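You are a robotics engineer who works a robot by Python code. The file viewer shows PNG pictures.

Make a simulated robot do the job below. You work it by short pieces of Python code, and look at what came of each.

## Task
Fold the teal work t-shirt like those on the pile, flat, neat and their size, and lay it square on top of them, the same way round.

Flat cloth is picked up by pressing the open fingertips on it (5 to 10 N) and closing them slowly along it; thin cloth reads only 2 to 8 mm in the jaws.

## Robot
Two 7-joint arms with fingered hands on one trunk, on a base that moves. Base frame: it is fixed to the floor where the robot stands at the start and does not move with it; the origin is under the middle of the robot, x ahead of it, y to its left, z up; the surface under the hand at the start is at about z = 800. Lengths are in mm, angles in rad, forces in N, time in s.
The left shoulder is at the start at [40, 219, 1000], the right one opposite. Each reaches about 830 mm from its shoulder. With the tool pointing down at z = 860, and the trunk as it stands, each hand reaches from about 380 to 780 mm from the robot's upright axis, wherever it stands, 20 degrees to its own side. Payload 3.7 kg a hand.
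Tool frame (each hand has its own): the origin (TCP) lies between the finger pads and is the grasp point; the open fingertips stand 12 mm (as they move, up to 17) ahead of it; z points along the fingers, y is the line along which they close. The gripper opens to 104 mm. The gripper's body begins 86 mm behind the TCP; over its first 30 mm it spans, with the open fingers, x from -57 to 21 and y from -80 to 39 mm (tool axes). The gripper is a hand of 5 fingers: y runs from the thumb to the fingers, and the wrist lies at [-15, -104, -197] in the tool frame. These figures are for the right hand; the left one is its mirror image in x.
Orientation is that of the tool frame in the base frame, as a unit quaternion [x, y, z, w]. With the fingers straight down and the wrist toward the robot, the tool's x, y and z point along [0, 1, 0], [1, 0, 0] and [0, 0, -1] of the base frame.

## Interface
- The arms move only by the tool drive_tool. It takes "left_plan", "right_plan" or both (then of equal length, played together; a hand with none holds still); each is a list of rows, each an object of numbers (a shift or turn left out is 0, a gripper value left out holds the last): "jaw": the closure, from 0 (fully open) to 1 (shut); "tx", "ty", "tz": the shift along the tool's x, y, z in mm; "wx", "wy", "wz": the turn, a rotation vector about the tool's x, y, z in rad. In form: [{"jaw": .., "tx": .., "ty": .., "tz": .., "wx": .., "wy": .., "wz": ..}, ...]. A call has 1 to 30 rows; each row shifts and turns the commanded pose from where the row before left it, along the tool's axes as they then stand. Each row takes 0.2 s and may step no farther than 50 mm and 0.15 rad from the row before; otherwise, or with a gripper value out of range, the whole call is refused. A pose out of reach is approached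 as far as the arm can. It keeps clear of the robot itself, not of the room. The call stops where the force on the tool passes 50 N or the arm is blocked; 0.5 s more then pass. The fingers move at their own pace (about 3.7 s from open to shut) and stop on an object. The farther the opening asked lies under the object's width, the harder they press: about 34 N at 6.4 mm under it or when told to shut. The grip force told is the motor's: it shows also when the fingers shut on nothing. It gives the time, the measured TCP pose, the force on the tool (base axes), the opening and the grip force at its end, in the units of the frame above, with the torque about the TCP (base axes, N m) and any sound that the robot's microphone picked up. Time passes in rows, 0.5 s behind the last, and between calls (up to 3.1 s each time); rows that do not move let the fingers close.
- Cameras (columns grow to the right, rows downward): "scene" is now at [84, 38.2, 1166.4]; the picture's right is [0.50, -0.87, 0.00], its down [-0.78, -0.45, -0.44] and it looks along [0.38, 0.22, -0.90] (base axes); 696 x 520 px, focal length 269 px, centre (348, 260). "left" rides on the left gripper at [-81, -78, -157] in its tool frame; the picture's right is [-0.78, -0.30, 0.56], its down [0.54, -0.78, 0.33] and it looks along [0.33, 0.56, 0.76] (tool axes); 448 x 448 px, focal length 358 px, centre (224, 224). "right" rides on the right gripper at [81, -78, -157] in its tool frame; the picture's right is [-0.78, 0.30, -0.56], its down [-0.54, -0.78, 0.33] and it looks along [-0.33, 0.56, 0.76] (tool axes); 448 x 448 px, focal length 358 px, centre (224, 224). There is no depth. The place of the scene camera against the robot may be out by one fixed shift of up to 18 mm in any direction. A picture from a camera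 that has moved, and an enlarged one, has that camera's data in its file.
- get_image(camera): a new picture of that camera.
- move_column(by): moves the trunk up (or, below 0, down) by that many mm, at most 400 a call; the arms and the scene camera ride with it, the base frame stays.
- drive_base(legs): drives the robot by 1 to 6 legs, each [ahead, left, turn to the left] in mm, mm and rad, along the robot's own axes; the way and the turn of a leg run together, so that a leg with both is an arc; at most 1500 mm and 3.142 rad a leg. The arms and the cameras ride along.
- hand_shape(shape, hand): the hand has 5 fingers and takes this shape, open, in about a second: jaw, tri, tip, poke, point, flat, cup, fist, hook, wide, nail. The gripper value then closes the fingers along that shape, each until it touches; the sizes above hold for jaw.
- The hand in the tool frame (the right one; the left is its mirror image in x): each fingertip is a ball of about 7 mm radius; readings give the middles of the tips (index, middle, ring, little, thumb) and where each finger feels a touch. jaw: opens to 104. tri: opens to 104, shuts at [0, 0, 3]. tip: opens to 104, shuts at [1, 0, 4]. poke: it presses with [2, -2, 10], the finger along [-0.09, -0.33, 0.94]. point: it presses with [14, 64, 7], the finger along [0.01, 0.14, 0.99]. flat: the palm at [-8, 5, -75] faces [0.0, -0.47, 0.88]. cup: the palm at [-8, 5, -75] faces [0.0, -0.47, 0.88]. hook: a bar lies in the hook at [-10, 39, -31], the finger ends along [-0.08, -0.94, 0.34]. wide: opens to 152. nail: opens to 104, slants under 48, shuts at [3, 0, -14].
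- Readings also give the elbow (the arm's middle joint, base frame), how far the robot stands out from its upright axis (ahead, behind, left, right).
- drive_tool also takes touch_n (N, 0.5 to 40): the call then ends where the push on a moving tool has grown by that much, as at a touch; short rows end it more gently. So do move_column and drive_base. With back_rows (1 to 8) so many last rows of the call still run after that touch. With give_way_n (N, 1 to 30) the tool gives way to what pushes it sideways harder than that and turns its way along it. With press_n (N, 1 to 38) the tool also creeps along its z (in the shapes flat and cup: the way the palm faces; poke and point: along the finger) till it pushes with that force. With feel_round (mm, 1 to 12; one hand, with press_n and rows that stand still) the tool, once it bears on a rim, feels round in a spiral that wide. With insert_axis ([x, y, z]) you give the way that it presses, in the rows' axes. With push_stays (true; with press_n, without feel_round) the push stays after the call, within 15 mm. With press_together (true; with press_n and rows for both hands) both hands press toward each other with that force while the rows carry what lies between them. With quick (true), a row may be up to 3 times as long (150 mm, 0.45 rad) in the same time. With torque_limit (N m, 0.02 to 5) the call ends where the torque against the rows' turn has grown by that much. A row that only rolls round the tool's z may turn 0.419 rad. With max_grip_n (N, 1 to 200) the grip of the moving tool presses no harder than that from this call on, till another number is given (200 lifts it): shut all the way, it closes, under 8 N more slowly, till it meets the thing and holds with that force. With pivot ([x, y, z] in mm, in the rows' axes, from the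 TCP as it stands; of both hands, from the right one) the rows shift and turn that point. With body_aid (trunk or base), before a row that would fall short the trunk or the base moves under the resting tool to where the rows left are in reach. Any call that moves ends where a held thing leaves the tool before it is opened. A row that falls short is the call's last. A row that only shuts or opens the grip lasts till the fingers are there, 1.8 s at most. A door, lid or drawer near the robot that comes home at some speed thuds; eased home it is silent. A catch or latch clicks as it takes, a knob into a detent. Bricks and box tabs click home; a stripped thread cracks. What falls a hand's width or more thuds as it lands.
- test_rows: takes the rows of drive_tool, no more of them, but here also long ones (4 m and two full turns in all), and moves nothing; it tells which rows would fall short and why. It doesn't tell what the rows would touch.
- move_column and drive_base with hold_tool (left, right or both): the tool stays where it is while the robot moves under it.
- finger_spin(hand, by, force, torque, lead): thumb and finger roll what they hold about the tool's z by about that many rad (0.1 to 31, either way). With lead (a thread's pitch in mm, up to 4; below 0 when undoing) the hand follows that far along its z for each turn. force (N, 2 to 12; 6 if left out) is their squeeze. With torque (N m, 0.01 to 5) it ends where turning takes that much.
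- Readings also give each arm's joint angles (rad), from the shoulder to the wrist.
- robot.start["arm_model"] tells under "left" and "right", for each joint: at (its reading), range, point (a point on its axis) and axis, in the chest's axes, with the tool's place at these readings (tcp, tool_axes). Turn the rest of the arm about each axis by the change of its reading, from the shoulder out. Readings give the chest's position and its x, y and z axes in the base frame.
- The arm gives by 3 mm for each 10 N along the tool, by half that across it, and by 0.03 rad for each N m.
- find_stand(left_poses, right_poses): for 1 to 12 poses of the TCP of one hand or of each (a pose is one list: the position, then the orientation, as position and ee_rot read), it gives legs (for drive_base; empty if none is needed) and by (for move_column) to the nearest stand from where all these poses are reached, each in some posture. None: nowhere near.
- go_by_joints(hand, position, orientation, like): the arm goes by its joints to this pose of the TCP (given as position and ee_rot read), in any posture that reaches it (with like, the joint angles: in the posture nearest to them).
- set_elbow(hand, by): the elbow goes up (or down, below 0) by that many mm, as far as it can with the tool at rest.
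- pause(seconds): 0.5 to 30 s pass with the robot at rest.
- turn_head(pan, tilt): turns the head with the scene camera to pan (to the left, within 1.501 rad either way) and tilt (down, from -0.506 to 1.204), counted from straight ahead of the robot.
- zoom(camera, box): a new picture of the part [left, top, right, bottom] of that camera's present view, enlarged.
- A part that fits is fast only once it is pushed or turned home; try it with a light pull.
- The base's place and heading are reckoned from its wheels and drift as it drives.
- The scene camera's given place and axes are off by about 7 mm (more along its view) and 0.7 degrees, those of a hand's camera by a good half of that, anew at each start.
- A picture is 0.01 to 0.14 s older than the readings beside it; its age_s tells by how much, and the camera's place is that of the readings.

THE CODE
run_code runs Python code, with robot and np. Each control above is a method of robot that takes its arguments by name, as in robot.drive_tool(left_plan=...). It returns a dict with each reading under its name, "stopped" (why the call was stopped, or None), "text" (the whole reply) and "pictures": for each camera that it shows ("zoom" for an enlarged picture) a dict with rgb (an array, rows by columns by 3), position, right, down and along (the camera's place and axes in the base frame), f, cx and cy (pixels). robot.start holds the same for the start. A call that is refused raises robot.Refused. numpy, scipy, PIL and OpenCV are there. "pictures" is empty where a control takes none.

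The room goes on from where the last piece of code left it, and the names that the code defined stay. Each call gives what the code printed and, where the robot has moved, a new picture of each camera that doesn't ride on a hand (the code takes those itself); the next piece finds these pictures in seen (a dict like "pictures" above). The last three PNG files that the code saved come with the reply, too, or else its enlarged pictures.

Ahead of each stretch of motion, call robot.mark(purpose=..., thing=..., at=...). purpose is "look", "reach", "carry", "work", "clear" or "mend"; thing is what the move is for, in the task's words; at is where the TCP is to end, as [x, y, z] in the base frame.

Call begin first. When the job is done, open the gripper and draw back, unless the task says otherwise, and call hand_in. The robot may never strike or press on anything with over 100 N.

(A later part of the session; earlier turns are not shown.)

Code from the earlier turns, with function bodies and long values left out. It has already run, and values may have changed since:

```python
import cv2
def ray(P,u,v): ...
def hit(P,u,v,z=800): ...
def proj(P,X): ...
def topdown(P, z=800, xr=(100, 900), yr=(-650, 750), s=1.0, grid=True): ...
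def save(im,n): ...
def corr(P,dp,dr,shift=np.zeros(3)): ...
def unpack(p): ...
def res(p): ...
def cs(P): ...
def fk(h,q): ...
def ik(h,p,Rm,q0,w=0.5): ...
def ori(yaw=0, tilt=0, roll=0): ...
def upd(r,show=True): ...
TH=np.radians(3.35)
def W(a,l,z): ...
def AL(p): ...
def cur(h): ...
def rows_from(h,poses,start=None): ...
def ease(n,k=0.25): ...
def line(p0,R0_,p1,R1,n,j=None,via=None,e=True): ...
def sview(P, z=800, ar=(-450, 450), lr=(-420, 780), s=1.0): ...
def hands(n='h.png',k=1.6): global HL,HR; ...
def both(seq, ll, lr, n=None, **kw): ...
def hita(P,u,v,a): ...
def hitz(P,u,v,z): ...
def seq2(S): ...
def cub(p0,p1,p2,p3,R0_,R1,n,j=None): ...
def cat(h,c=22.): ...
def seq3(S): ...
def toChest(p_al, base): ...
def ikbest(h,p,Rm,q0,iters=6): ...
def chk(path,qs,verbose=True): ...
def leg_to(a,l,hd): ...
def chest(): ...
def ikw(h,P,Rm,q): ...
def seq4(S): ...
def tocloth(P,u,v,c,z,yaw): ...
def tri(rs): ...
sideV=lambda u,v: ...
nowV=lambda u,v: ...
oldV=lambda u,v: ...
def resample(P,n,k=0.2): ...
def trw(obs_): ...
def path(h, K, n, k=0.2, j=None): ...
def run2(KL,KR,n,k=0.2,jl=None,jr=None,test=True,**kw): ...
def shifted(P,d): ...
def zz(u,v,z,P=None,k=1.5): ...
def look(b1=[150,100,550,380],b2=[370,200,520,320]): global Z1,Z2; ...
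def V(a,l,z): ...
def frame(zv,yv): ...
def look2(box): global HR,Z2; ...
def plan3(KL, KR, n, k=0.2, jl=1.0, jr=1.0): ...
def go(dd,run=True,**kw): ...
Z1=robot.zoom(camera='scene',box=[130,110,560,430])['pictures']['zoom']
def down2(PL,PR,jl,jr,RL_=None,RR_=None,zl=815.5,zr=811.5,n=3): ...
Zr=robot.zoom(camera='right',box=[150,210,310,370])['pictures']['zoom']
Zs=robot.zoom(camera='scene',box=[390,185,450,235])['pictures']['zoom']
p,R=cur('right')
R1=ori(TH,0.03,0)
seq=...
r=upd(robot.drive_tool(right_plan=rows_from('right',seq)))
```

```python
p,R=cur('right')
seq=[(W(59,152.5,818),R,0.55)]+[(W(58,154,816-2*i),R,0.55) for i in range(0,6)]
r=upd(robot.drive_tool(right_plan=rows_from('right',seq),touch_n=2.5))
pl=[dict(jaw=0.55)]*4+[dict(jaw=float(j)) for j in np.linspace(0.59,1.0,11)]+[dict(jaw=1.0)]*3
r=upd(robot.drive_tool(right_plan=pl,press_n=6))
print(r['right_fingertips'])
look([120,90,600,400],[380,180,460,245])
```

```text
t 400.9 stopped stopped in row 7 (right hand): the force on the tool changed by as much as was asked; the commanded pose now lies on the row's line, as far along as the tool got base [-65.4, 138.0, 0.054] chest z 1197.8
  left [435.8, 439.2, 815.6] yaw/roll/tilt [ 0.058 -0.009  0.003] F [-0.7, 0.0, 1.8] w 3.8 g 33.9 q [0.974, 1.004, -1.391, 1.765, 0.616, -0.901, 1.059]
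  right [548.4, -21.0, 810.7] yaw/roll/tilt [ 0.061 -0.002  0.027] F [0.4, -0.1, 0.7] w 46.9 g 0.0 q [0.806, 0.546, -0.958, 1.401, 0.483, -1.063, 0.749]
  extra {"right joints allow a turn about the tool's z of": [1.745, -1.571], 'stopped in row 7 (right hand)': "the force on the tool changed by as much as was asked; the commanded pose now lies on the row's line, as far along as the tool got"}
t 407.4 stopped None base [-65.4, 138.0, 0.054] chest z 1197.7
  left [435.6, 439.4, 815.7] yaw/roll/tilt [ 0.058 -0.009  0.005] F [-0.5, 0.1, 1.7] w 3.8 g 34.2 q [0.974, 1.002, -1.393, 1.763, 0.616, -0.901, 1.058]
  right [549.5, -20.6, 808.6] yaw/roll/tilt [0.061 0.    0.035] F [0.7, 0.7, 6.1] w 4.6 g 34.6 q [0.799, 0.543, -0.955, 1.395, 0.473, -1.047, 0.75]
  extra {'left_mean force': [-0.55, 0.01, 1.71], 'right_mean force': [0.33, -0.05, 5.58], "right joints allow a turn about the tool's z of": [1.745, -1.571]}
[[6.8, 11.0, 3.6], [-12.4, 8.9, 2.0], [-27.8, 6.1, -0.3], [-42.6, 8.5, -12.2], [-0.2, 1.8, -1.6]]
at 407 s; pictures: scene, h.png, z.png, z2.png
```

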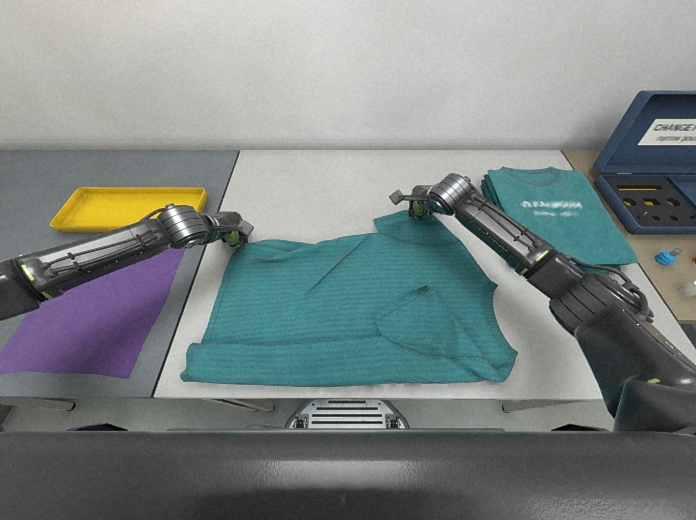

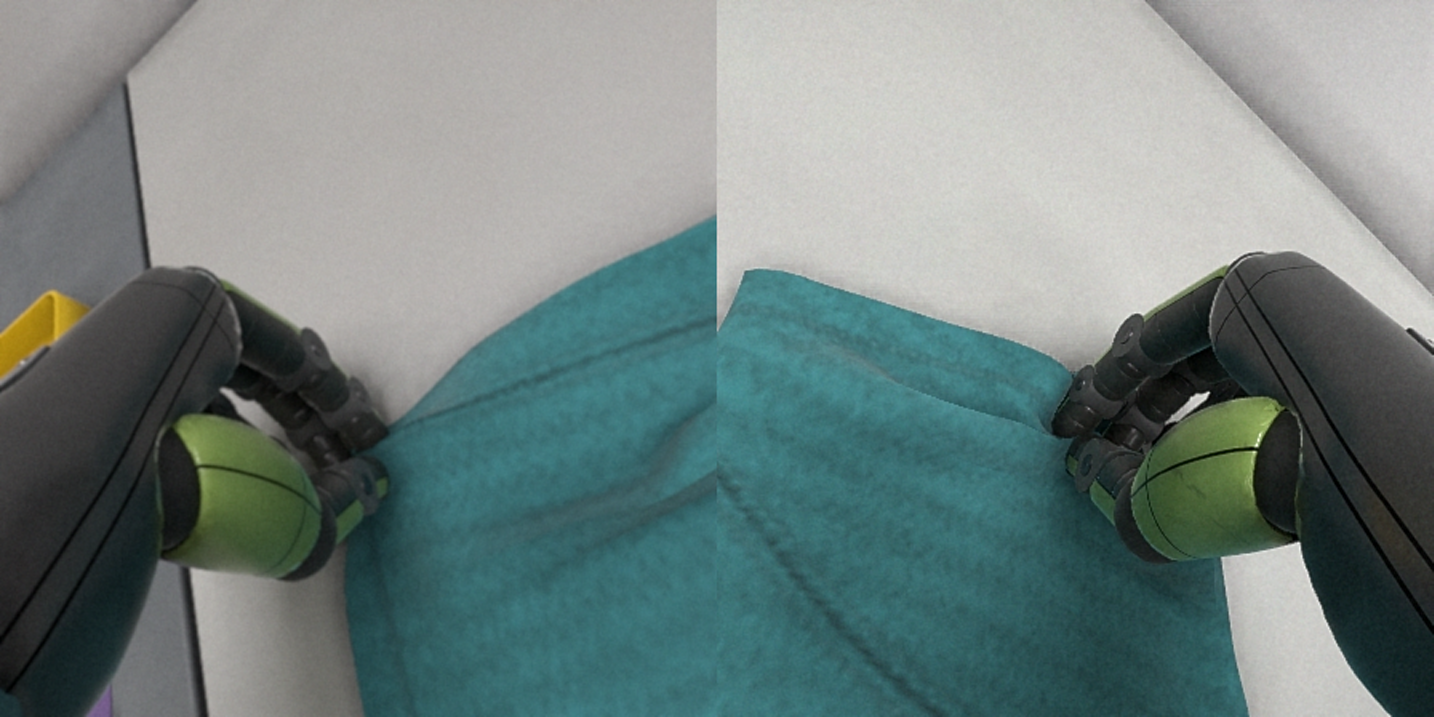

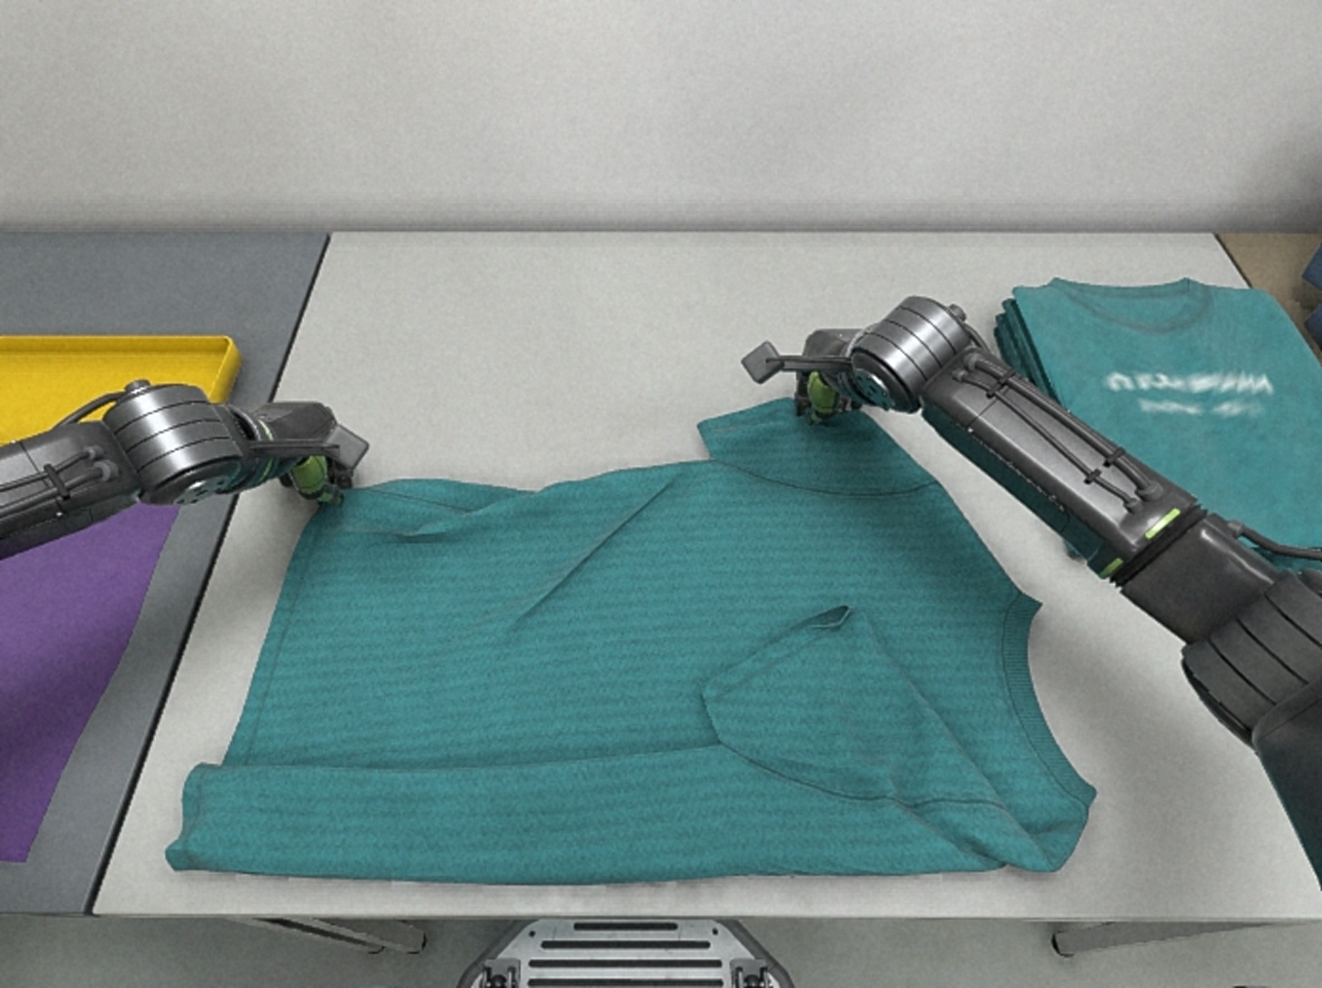

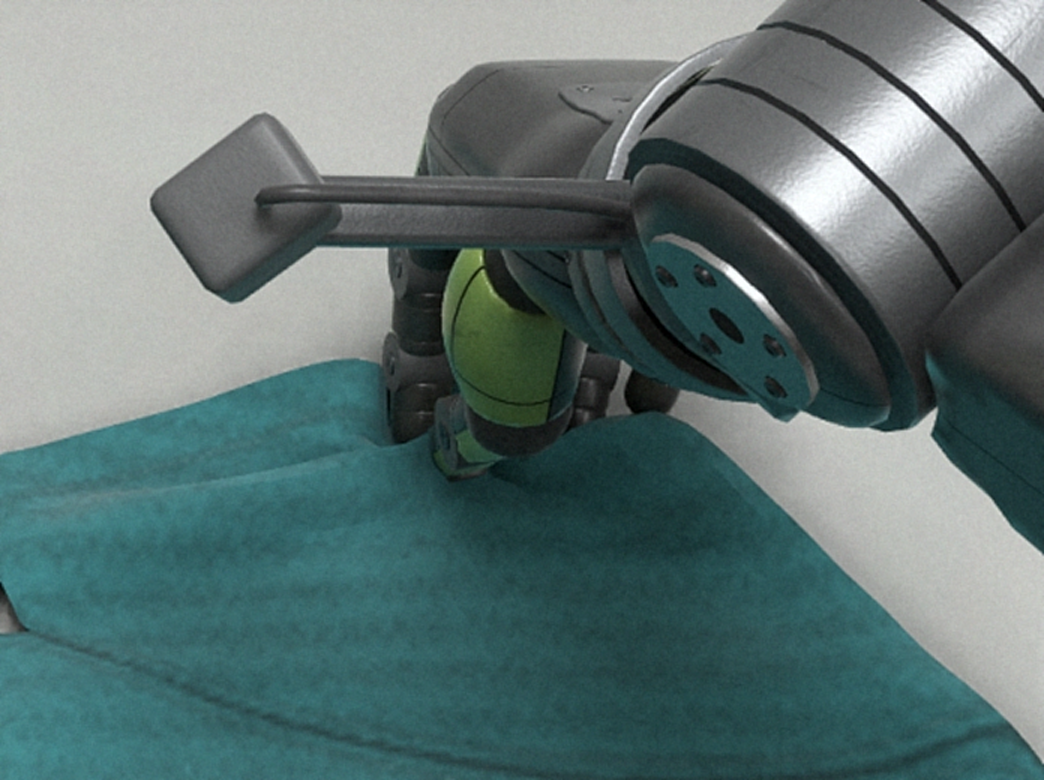

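```python
robot.mark(purpose='work',thing='second side of the teal t-shirt',at=list(W(115,150,840)))
dd=plan3([(-22,626,835,0,0.03,0),(40,651,842,0,0.1,0)],[(63,154,830,0,0.06,0),(118,150,838,0,0.15,0)],10)
r=go(dd)
look([120,90,600,400],[380,160,460,225])
save(sview(cs(Z1),z=805,ar=(-420,250),lr=(-120,760),s=1.3),'z.png')
```

```text
t 409.9 stopped None base [-65.4, 138.0, 0.054] chest z 1197.8
  left [502.2, 474.0, 842.1] yaw/roll/tilt [0.054 0.004 0.098] F [-0.9, -0.2, 0.6] w 3.7 g 33.9 q [1.035, 0.953, -1.347, 1.56, 0.682, -0.792, 0.904]
  right [608.2, -22.8, 834.6] yaw/roll/tilt [ 0.057 -0.003  0.146] F [-0.5, 0.4, 0.0] w 4.3 g 34.3 q [0.88, 0.471, -0.93, 1.225, 0.433, -0.934, 0.698]
  extra {"left joints allow a turn about the tool's z of": [0.349, -2.269], "right joints allow a turn about the tool's z of": [1.396, -1.222]}
at 410 s; pictures: scene, h.png, z2.png, z.png
```

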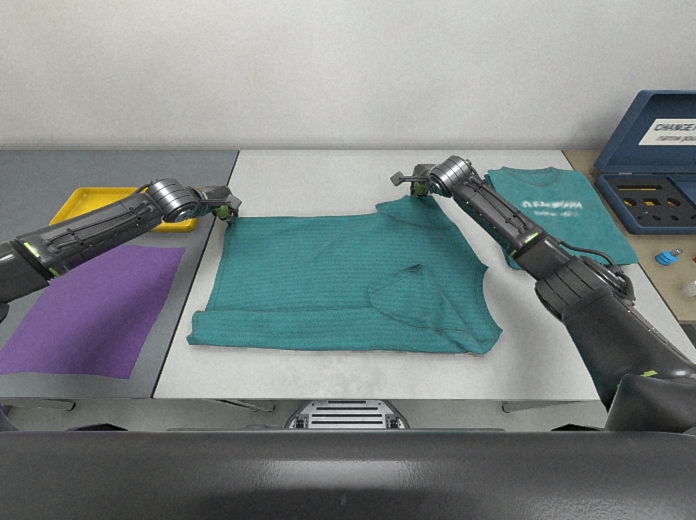

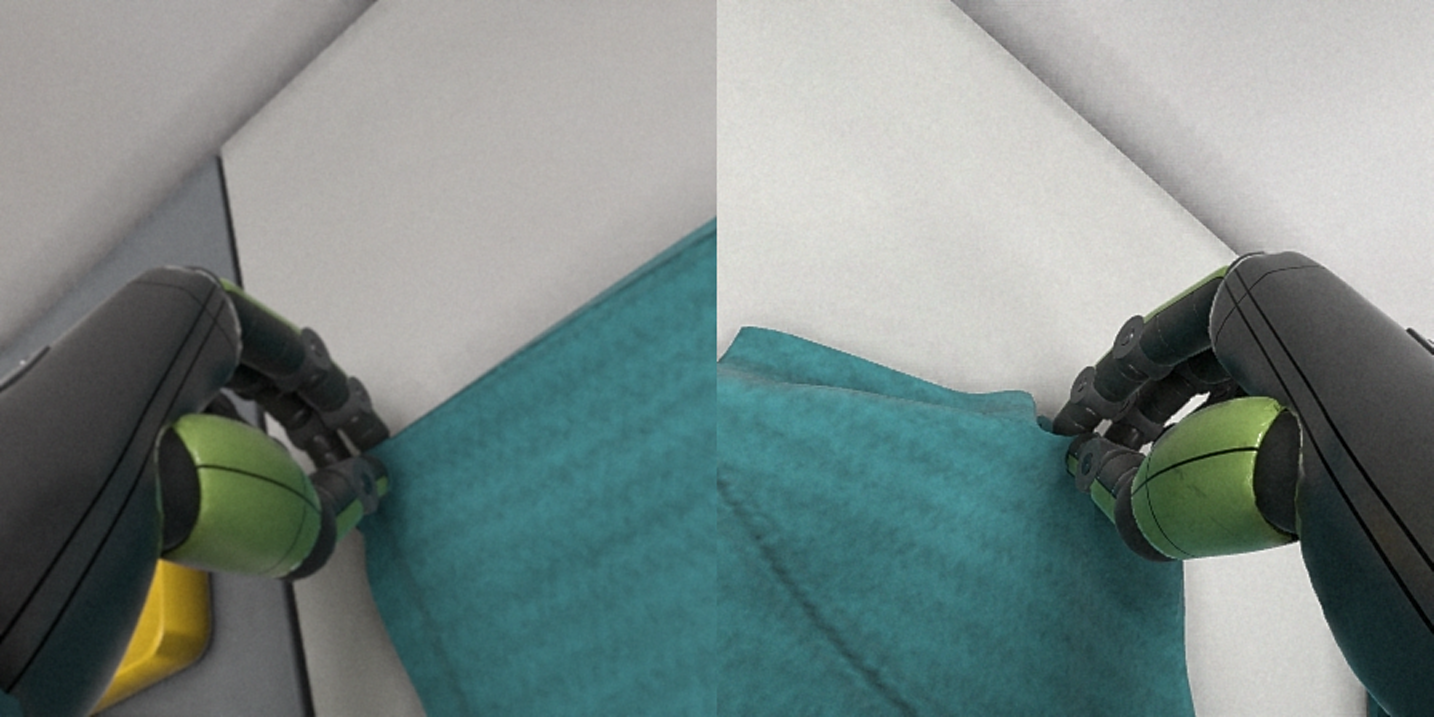

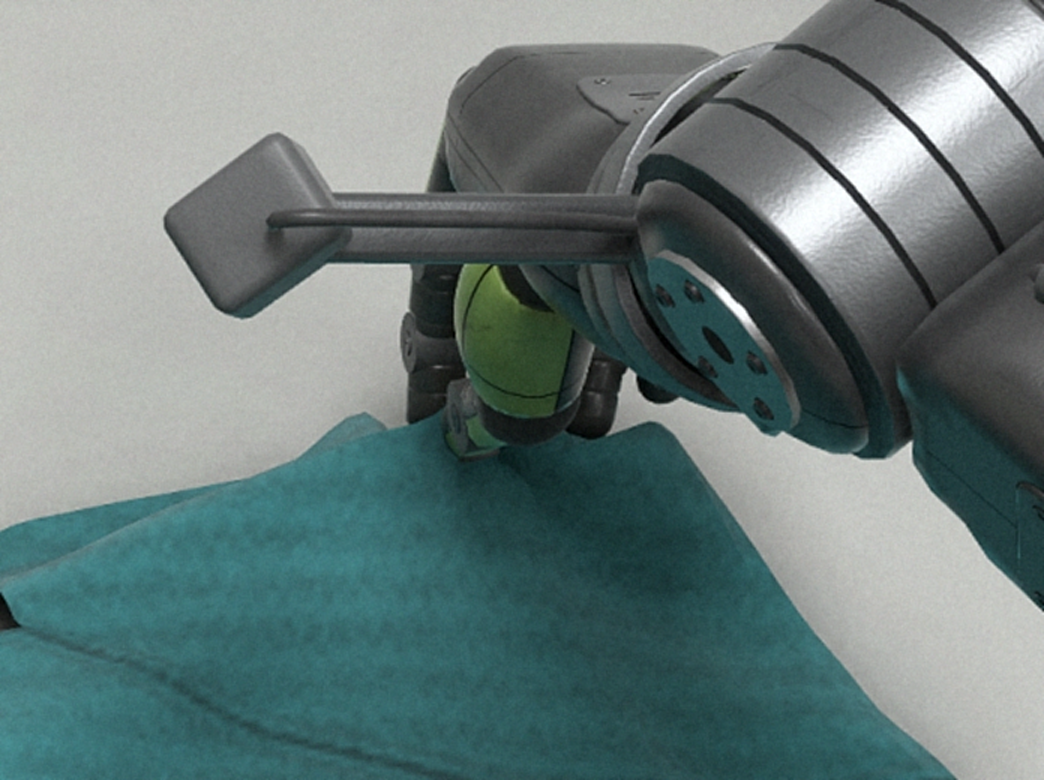

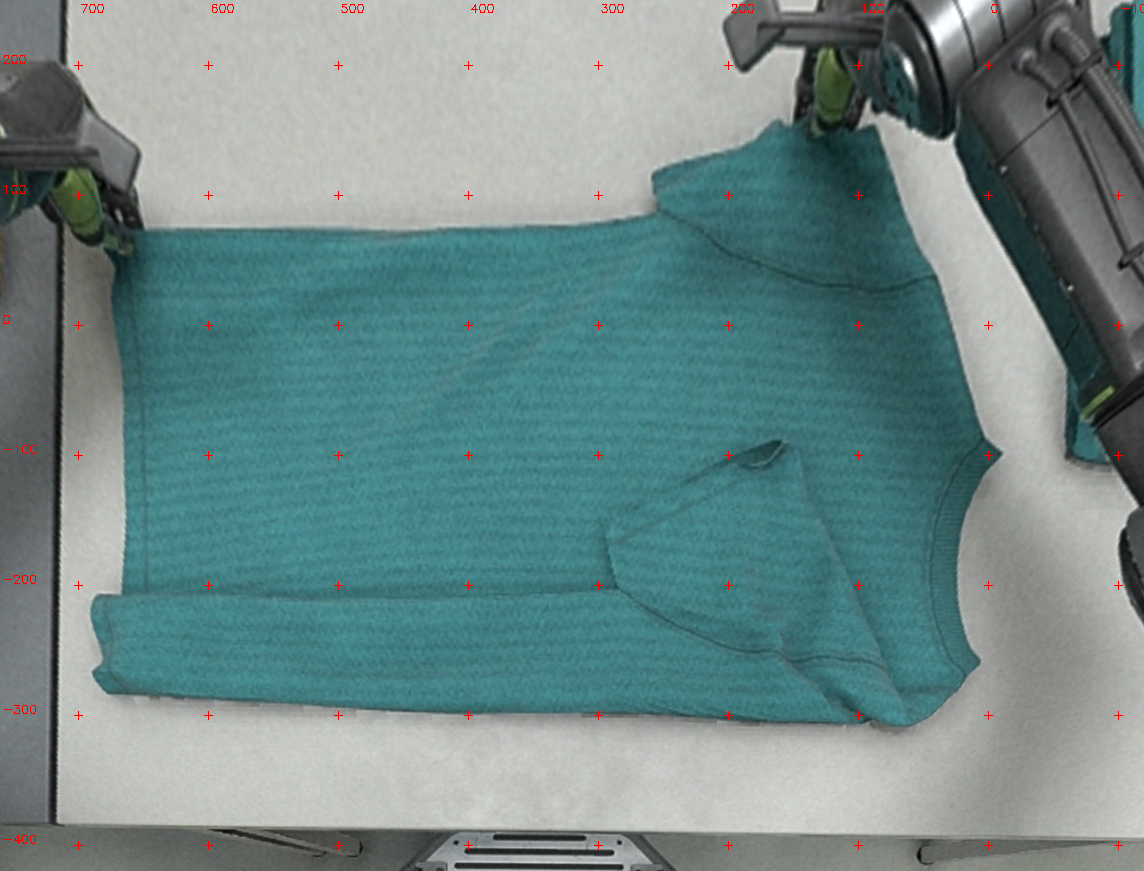

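```python
KR=[(70,152,885,0,0.2,0),(15,154,922,0,0.3,0),(-35,156,930,0,0.4,0),(-90,158,900,0,0.5,0),(-150,160,848,0,0.55,0)]
KL=[(25,650,855,0,0.18,0),(8,649,866,0,0.3,0),(-10,648,868,0,0.4,0),(-28,647,858,0,0.5,0),(-45,646,842,0,0.6,0)]
dd=plan3(KL,KR,22); go(dd,run=False)
dd2=plan3(KL+[(-60,646,826,0,0.6,0)],KR+[(-185,162,828,0,0.55,0)],22); go(dd2,run=False)
```

```text
max step 18.6 0.034 every row is in reach
max step 20.7 0.039 every row is in reach
at 410 s; pictures: scene
```

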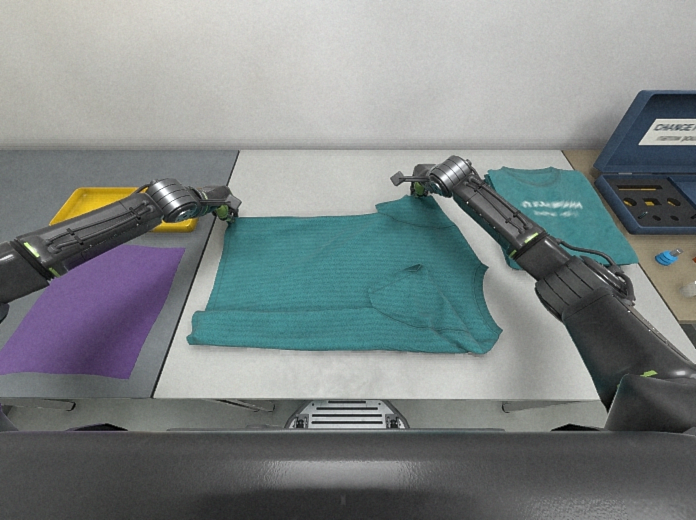

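```python
robot.mark(purpose='work',thing='second side of the teal t-shirt',at=list(W(-170,160,830)))
dd=plan3(KL[:3],KR[:3],12); r=go(dd)
look([120,90,600,400],[350,170,530,310])
save(sview(cs(Z1),z=805,ar=(-420,250),lr=(-120,760),s=1.3),'z.png')
```

```text
t 413.1 stopped None base [-65.4, 138.0, 0.054] chest z 1197.7
  left [452.0, 467.6, 867.2] yaw/roll/tilt [ 0.064 -0.007  0.402] F [-1.0, 0.3, 0.8] w 3.5 g 33.3 q [0.768, 1.145, -1.239, 1.918, 0.031, -0.761, 1.424]
  right [455.9, -25.0, 929.7] yaw/roll/tilt [0.061 0.001 0.395] F [-0.3, 0.0, -0.2] w 4.2 g 33.9 q [0.578, 0.831, -0.85, 2.157, 0.11, -1.234, 1.068]
  extra {"left joints allow a turn about the tool's z of": [0.698, -2.269], "right joints allow a turn about the tool's z of": [1.571, -4.363]}
at 414 s; pictures: scene, h.png, z2.png, z.png
```

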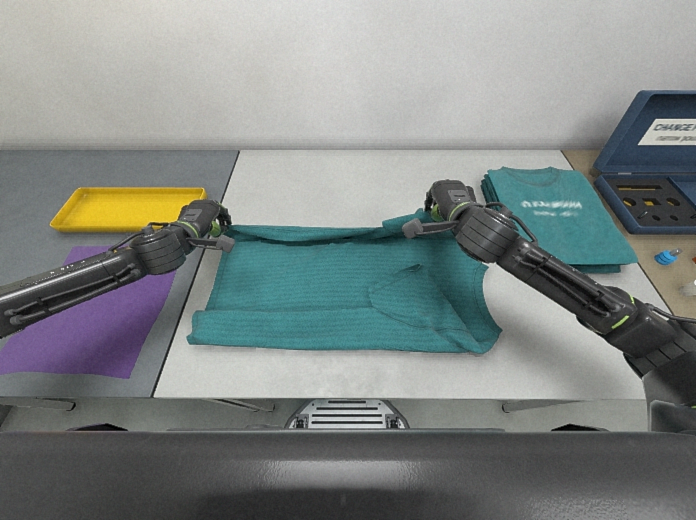

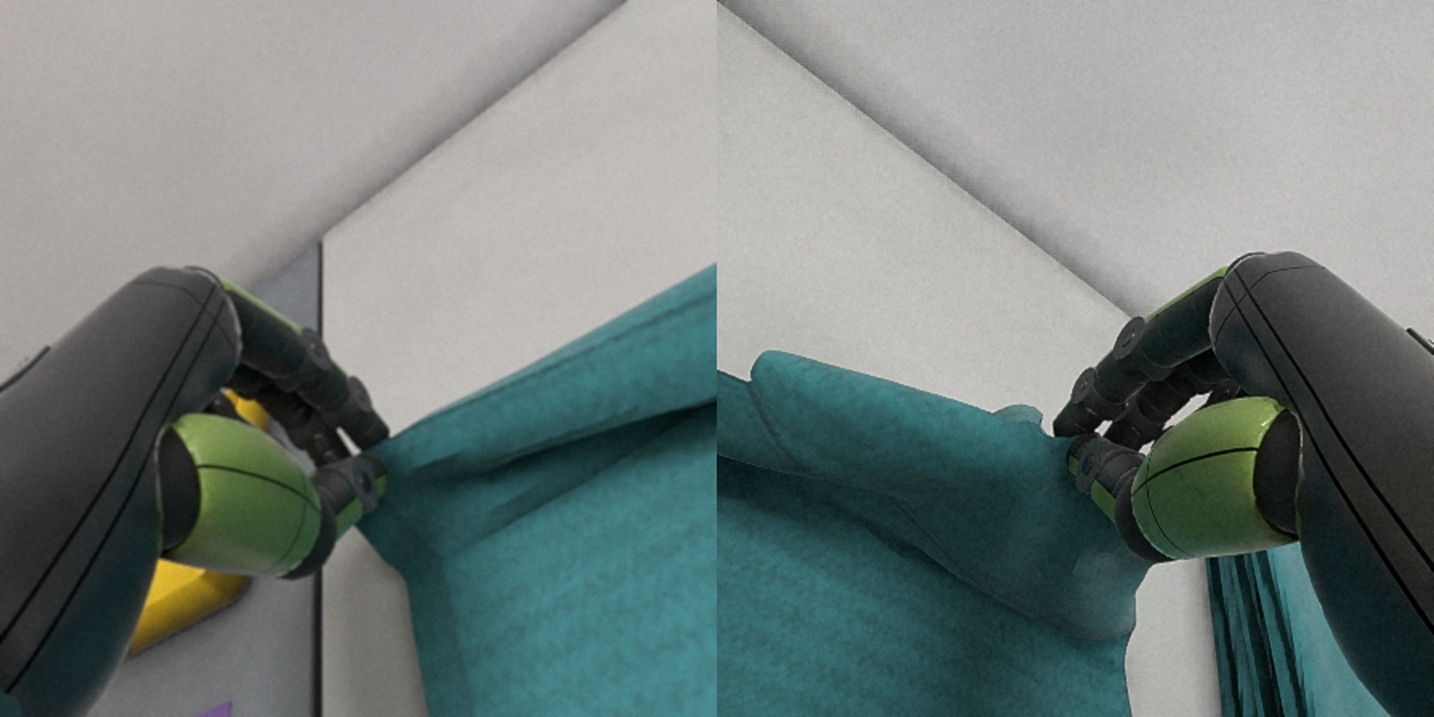

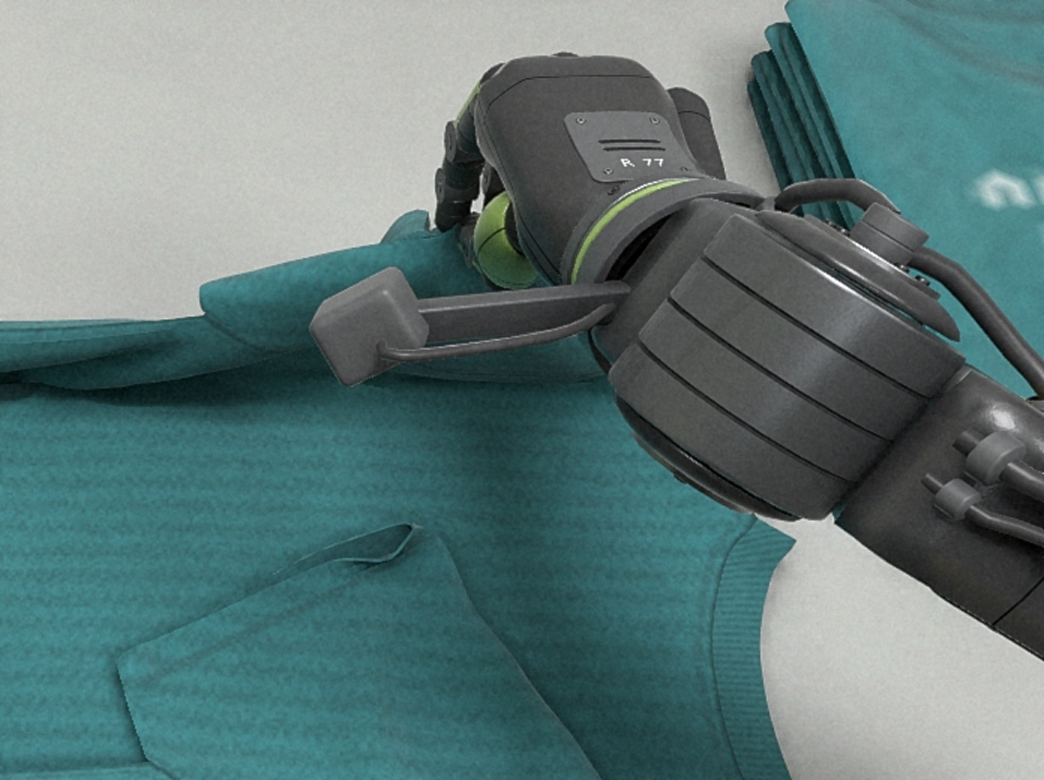

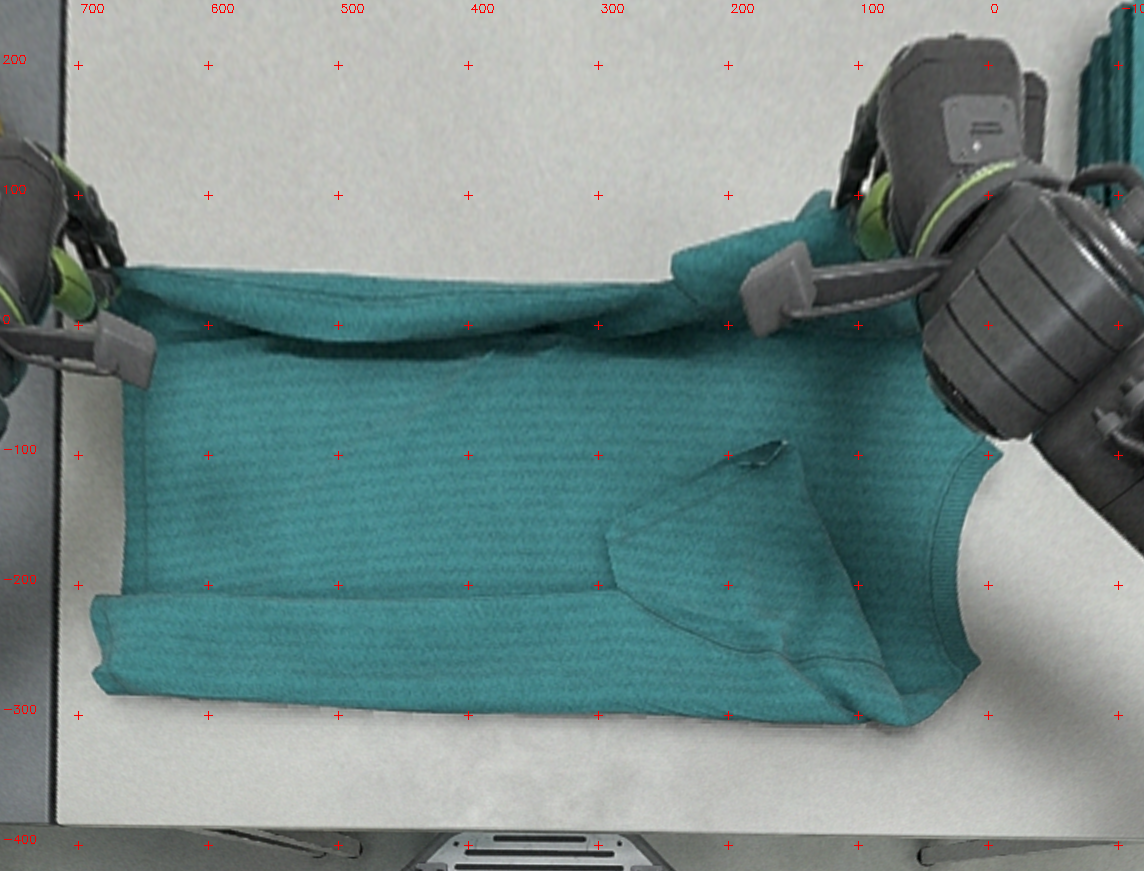

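```python
KR2=[(-90,157,912,0,0.5,0),(-150,158,858,0,0.55,0)]
KL2=[(-30,649,862,0,0.5,0),(-48,648,846,0,0.6,0)]
dd=plan3(KL2,KR2,10); r=go(dd)
look([120,90,600,400],[350,190,530,330])
save(sview(cs(Z1),z=810,ar=(-420,250),lr=(-120,760),s=1.3),'z.png')
```

```text
t 417.0 stopped None base [-65.4, 138.0, 0.054] chest z 1198.3
  left [413.8, 465.6, 846.5] yaw/roll/tilt [0.059 0.003 0.597] F [-1.4, 0.3, 0.9] w 3.4 g 33.6 q [0.473, 1.171, -1.166, 1.976, -0.56, -0.801, 1.817]
  right [340.8, -27.9, 857.4] yaw/roll/tilt [0.055 0.003 0.551] F [-0.2, 0.1, 0.1] w 4.2 g 34.5 q [0.106, 0.932, -0.976, 2.32, -0.613, -1.154, 1.445]
  extra {"left joints allow a turn about the tool's z of": [5.236, -2.269], "right joints allow a turn about the tool's z of": [1.92, -5.411]}
at 417 s; pictures: scene, h.png, z2.png, z.png
```

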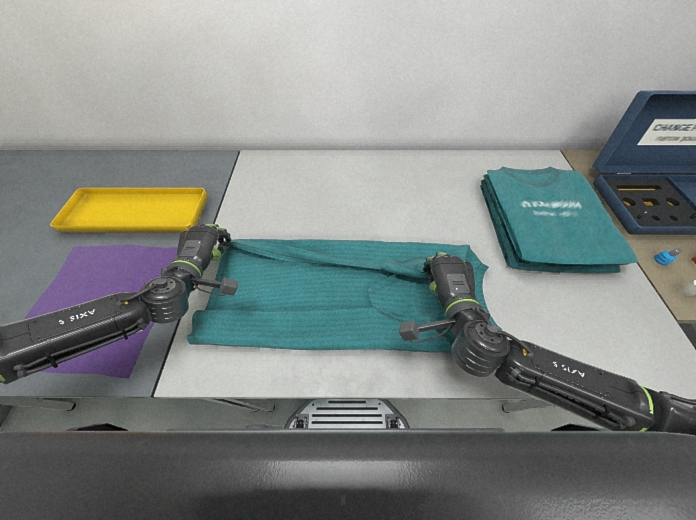

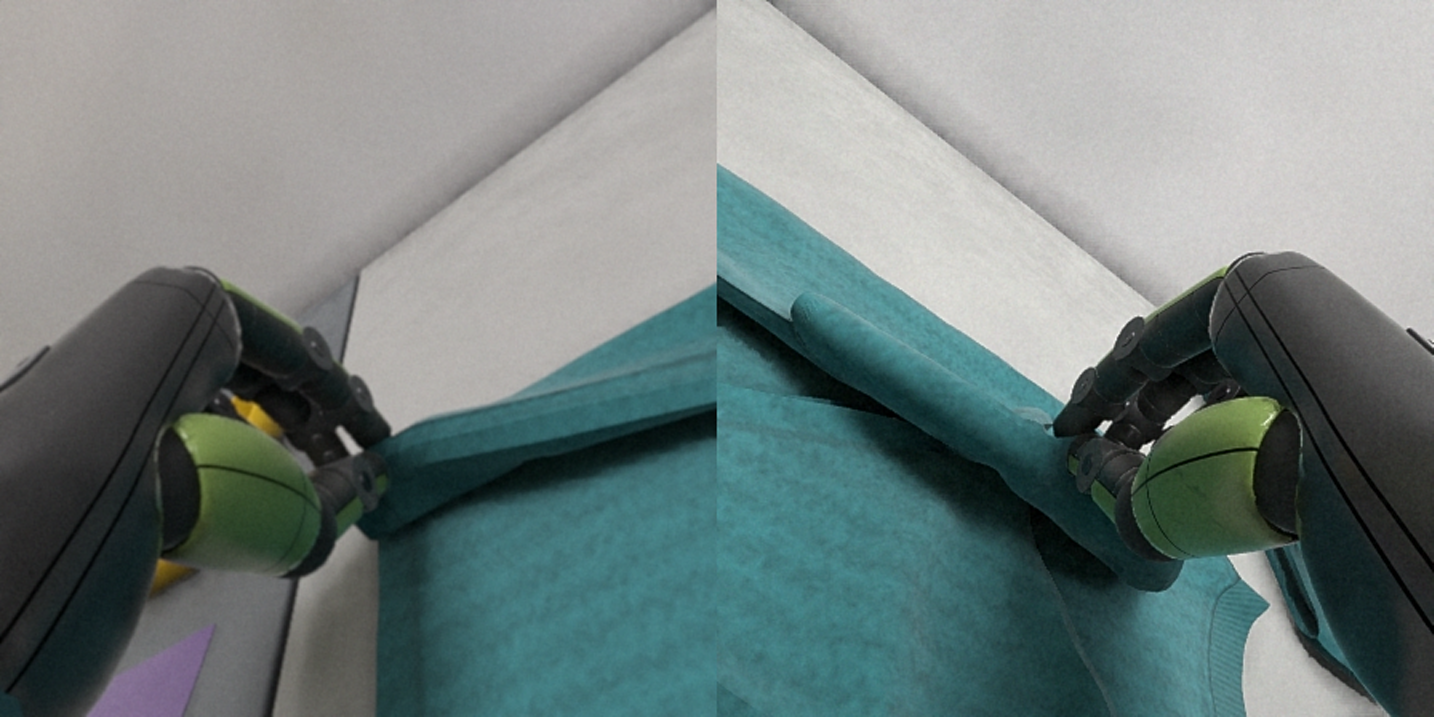

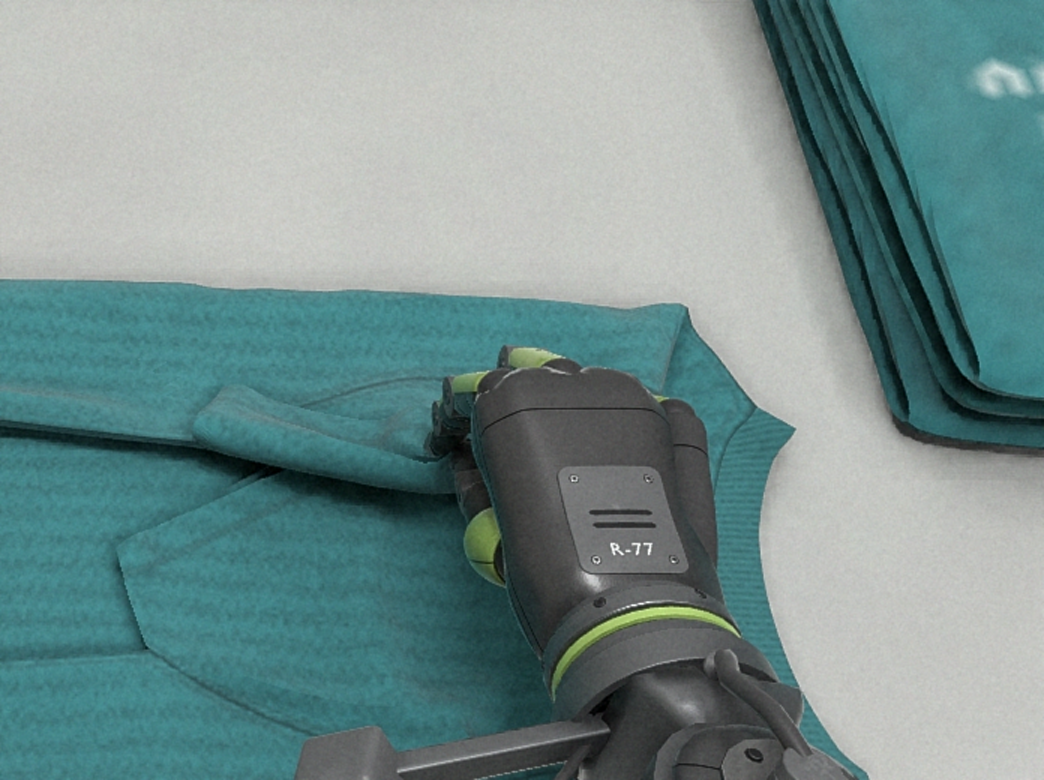

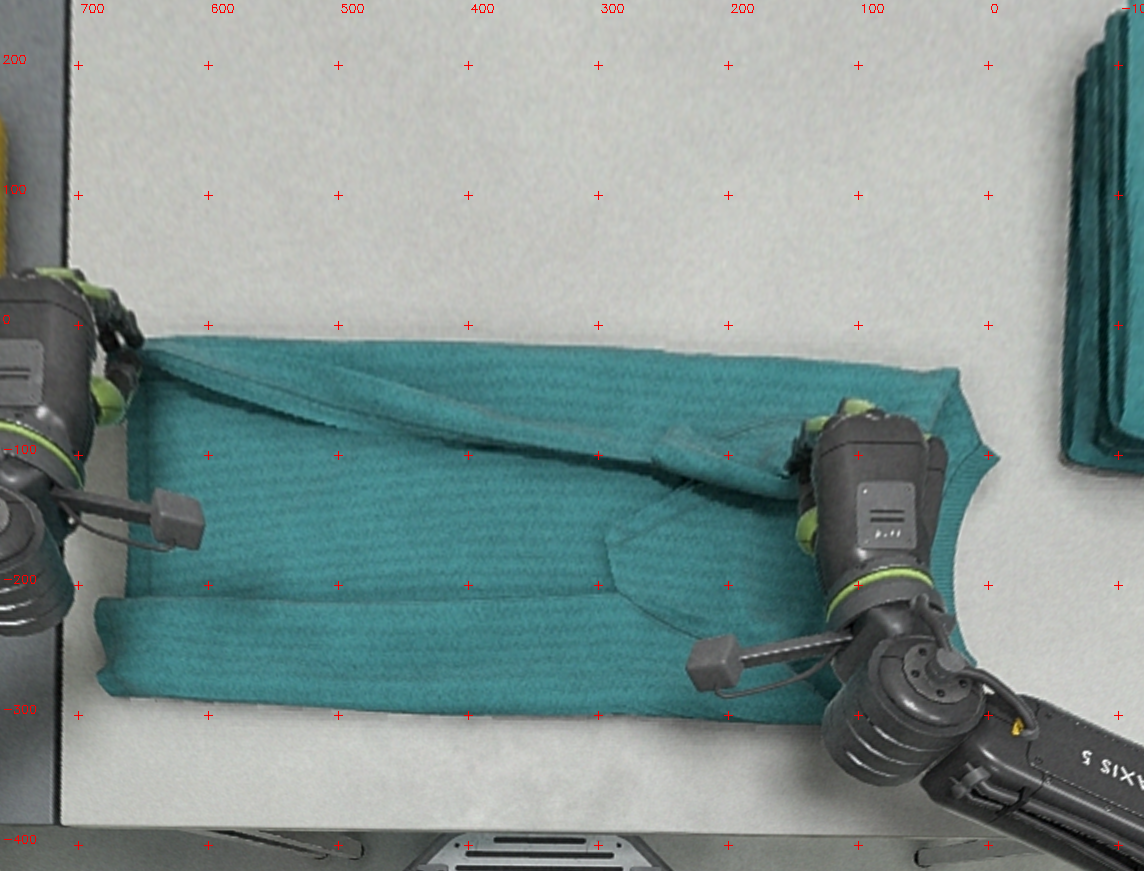

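```python
Zp=robot.zoom(camera='scene',box=[465,150,655,290])['pictures']['zoom']
save(sview(cs(Zp),z=848,ar=(-160,290),lr=(-400,0),s=2.2),'z.png')
save(cv2.resize(Zp['rgb'],None,fx=1.7,fy=1.7,interpolation=cv2.INTER_CUBIC),'z2.png')
```

```text
at 417 s; pictures: z.png, z2.png
```

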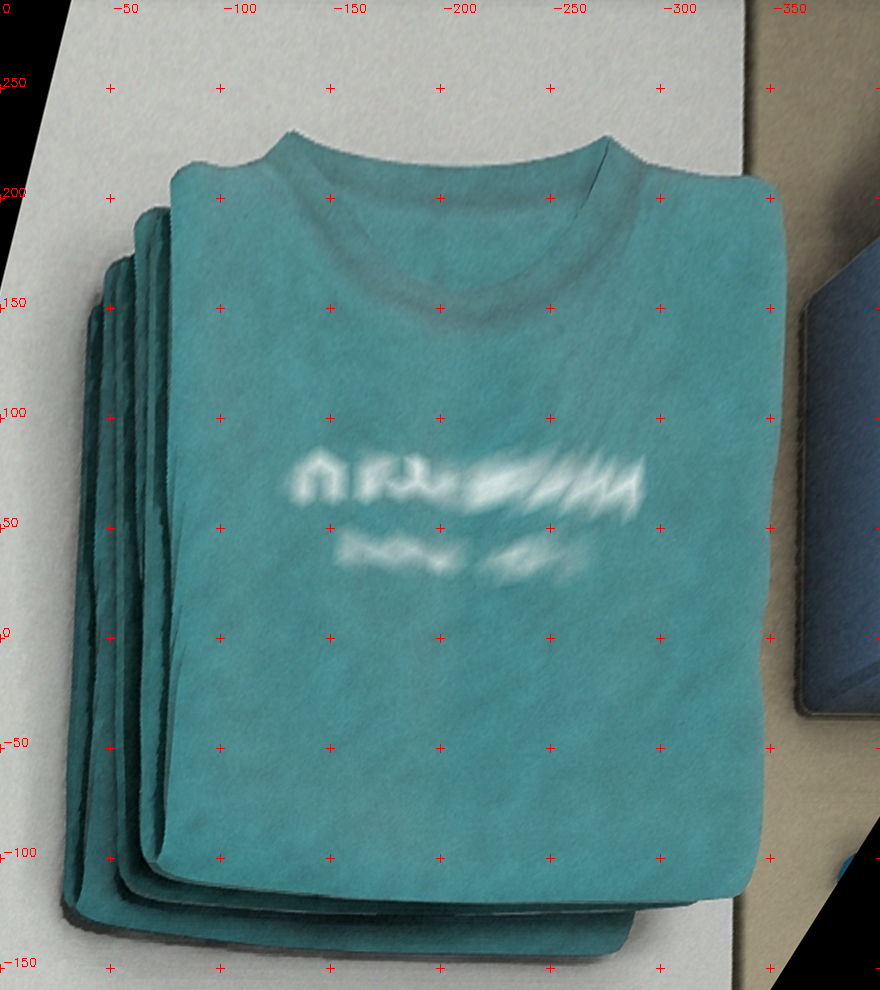

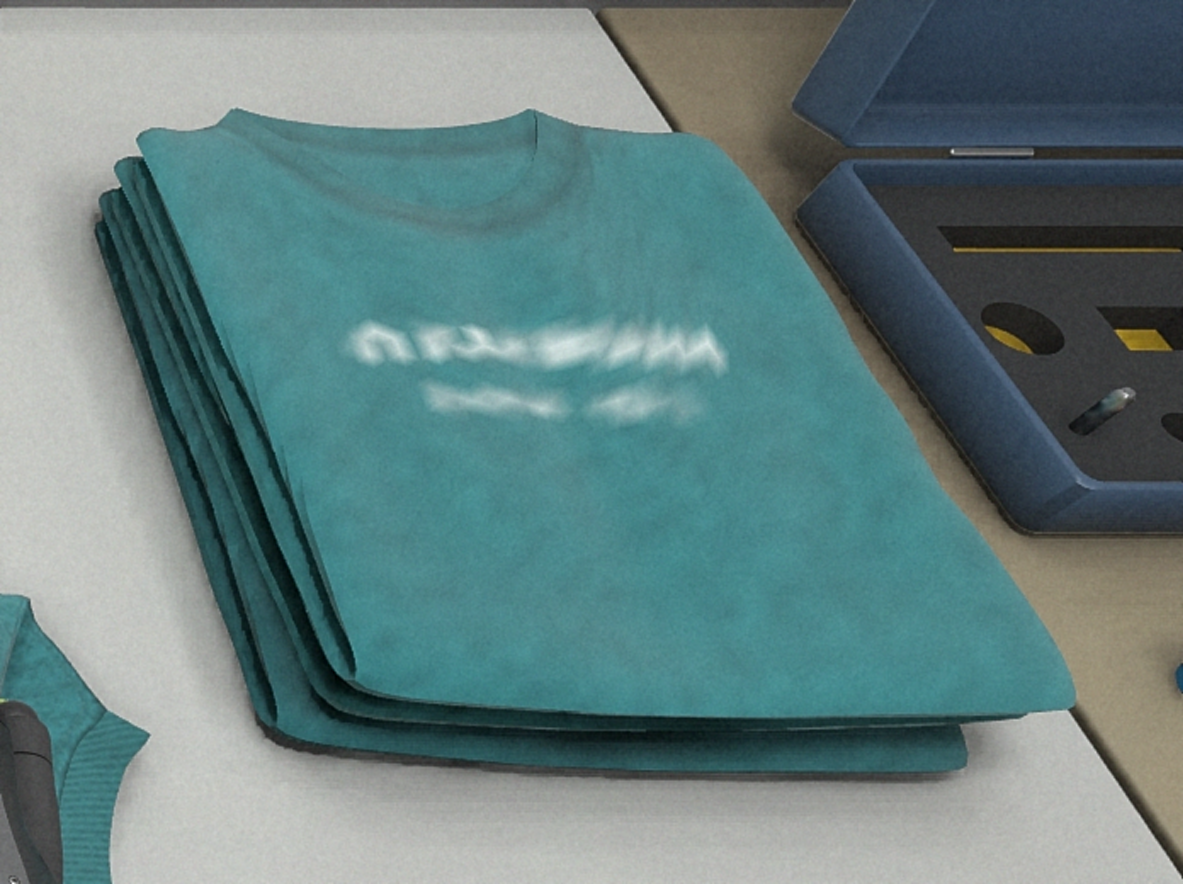

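```python
dd=plan3([(-72,648,827,0,0.62,0)],[(-174,158,834,0,0.55,0)],6); r=go(dd)
look([120,90,600,400],[350,210,530,350])
save(sview(cs(Z1),z=810,ar=(-420,250),lr=(-120,760),s=1.3),'z.png')
```

```text
t 419.4 stopped None base [-65.4, 138.0, 0.054] chest z 1198.3
  left [390.9, 464.1, 827.2] yaw/roll/tilt [0.059 0.002 0.624] F [-1.4, 0.4, 1.1] w 3.2 g 34.2 q [0.374, 1.169, -1.164, 1.972, -0.723, -0.836, 1.93]
  right [317.1, -31.0, 834.6] yaw/roll/tilt [0.055 0.003 0.551] F [-0.2, -0.2, -0.7] w 4.0 g 33.8 q [0.016, 0.937, -0.998, 2.295, -0.74, -1.134, 1.522]
  extra {"left joints allow a turn about the tool's z of": [0.873, -2.443], "right joints allow a turn about the tool's z of": [2.094, -5.411]}
at 420 s; pictures: scene, h.png, z2.png, z.png
```

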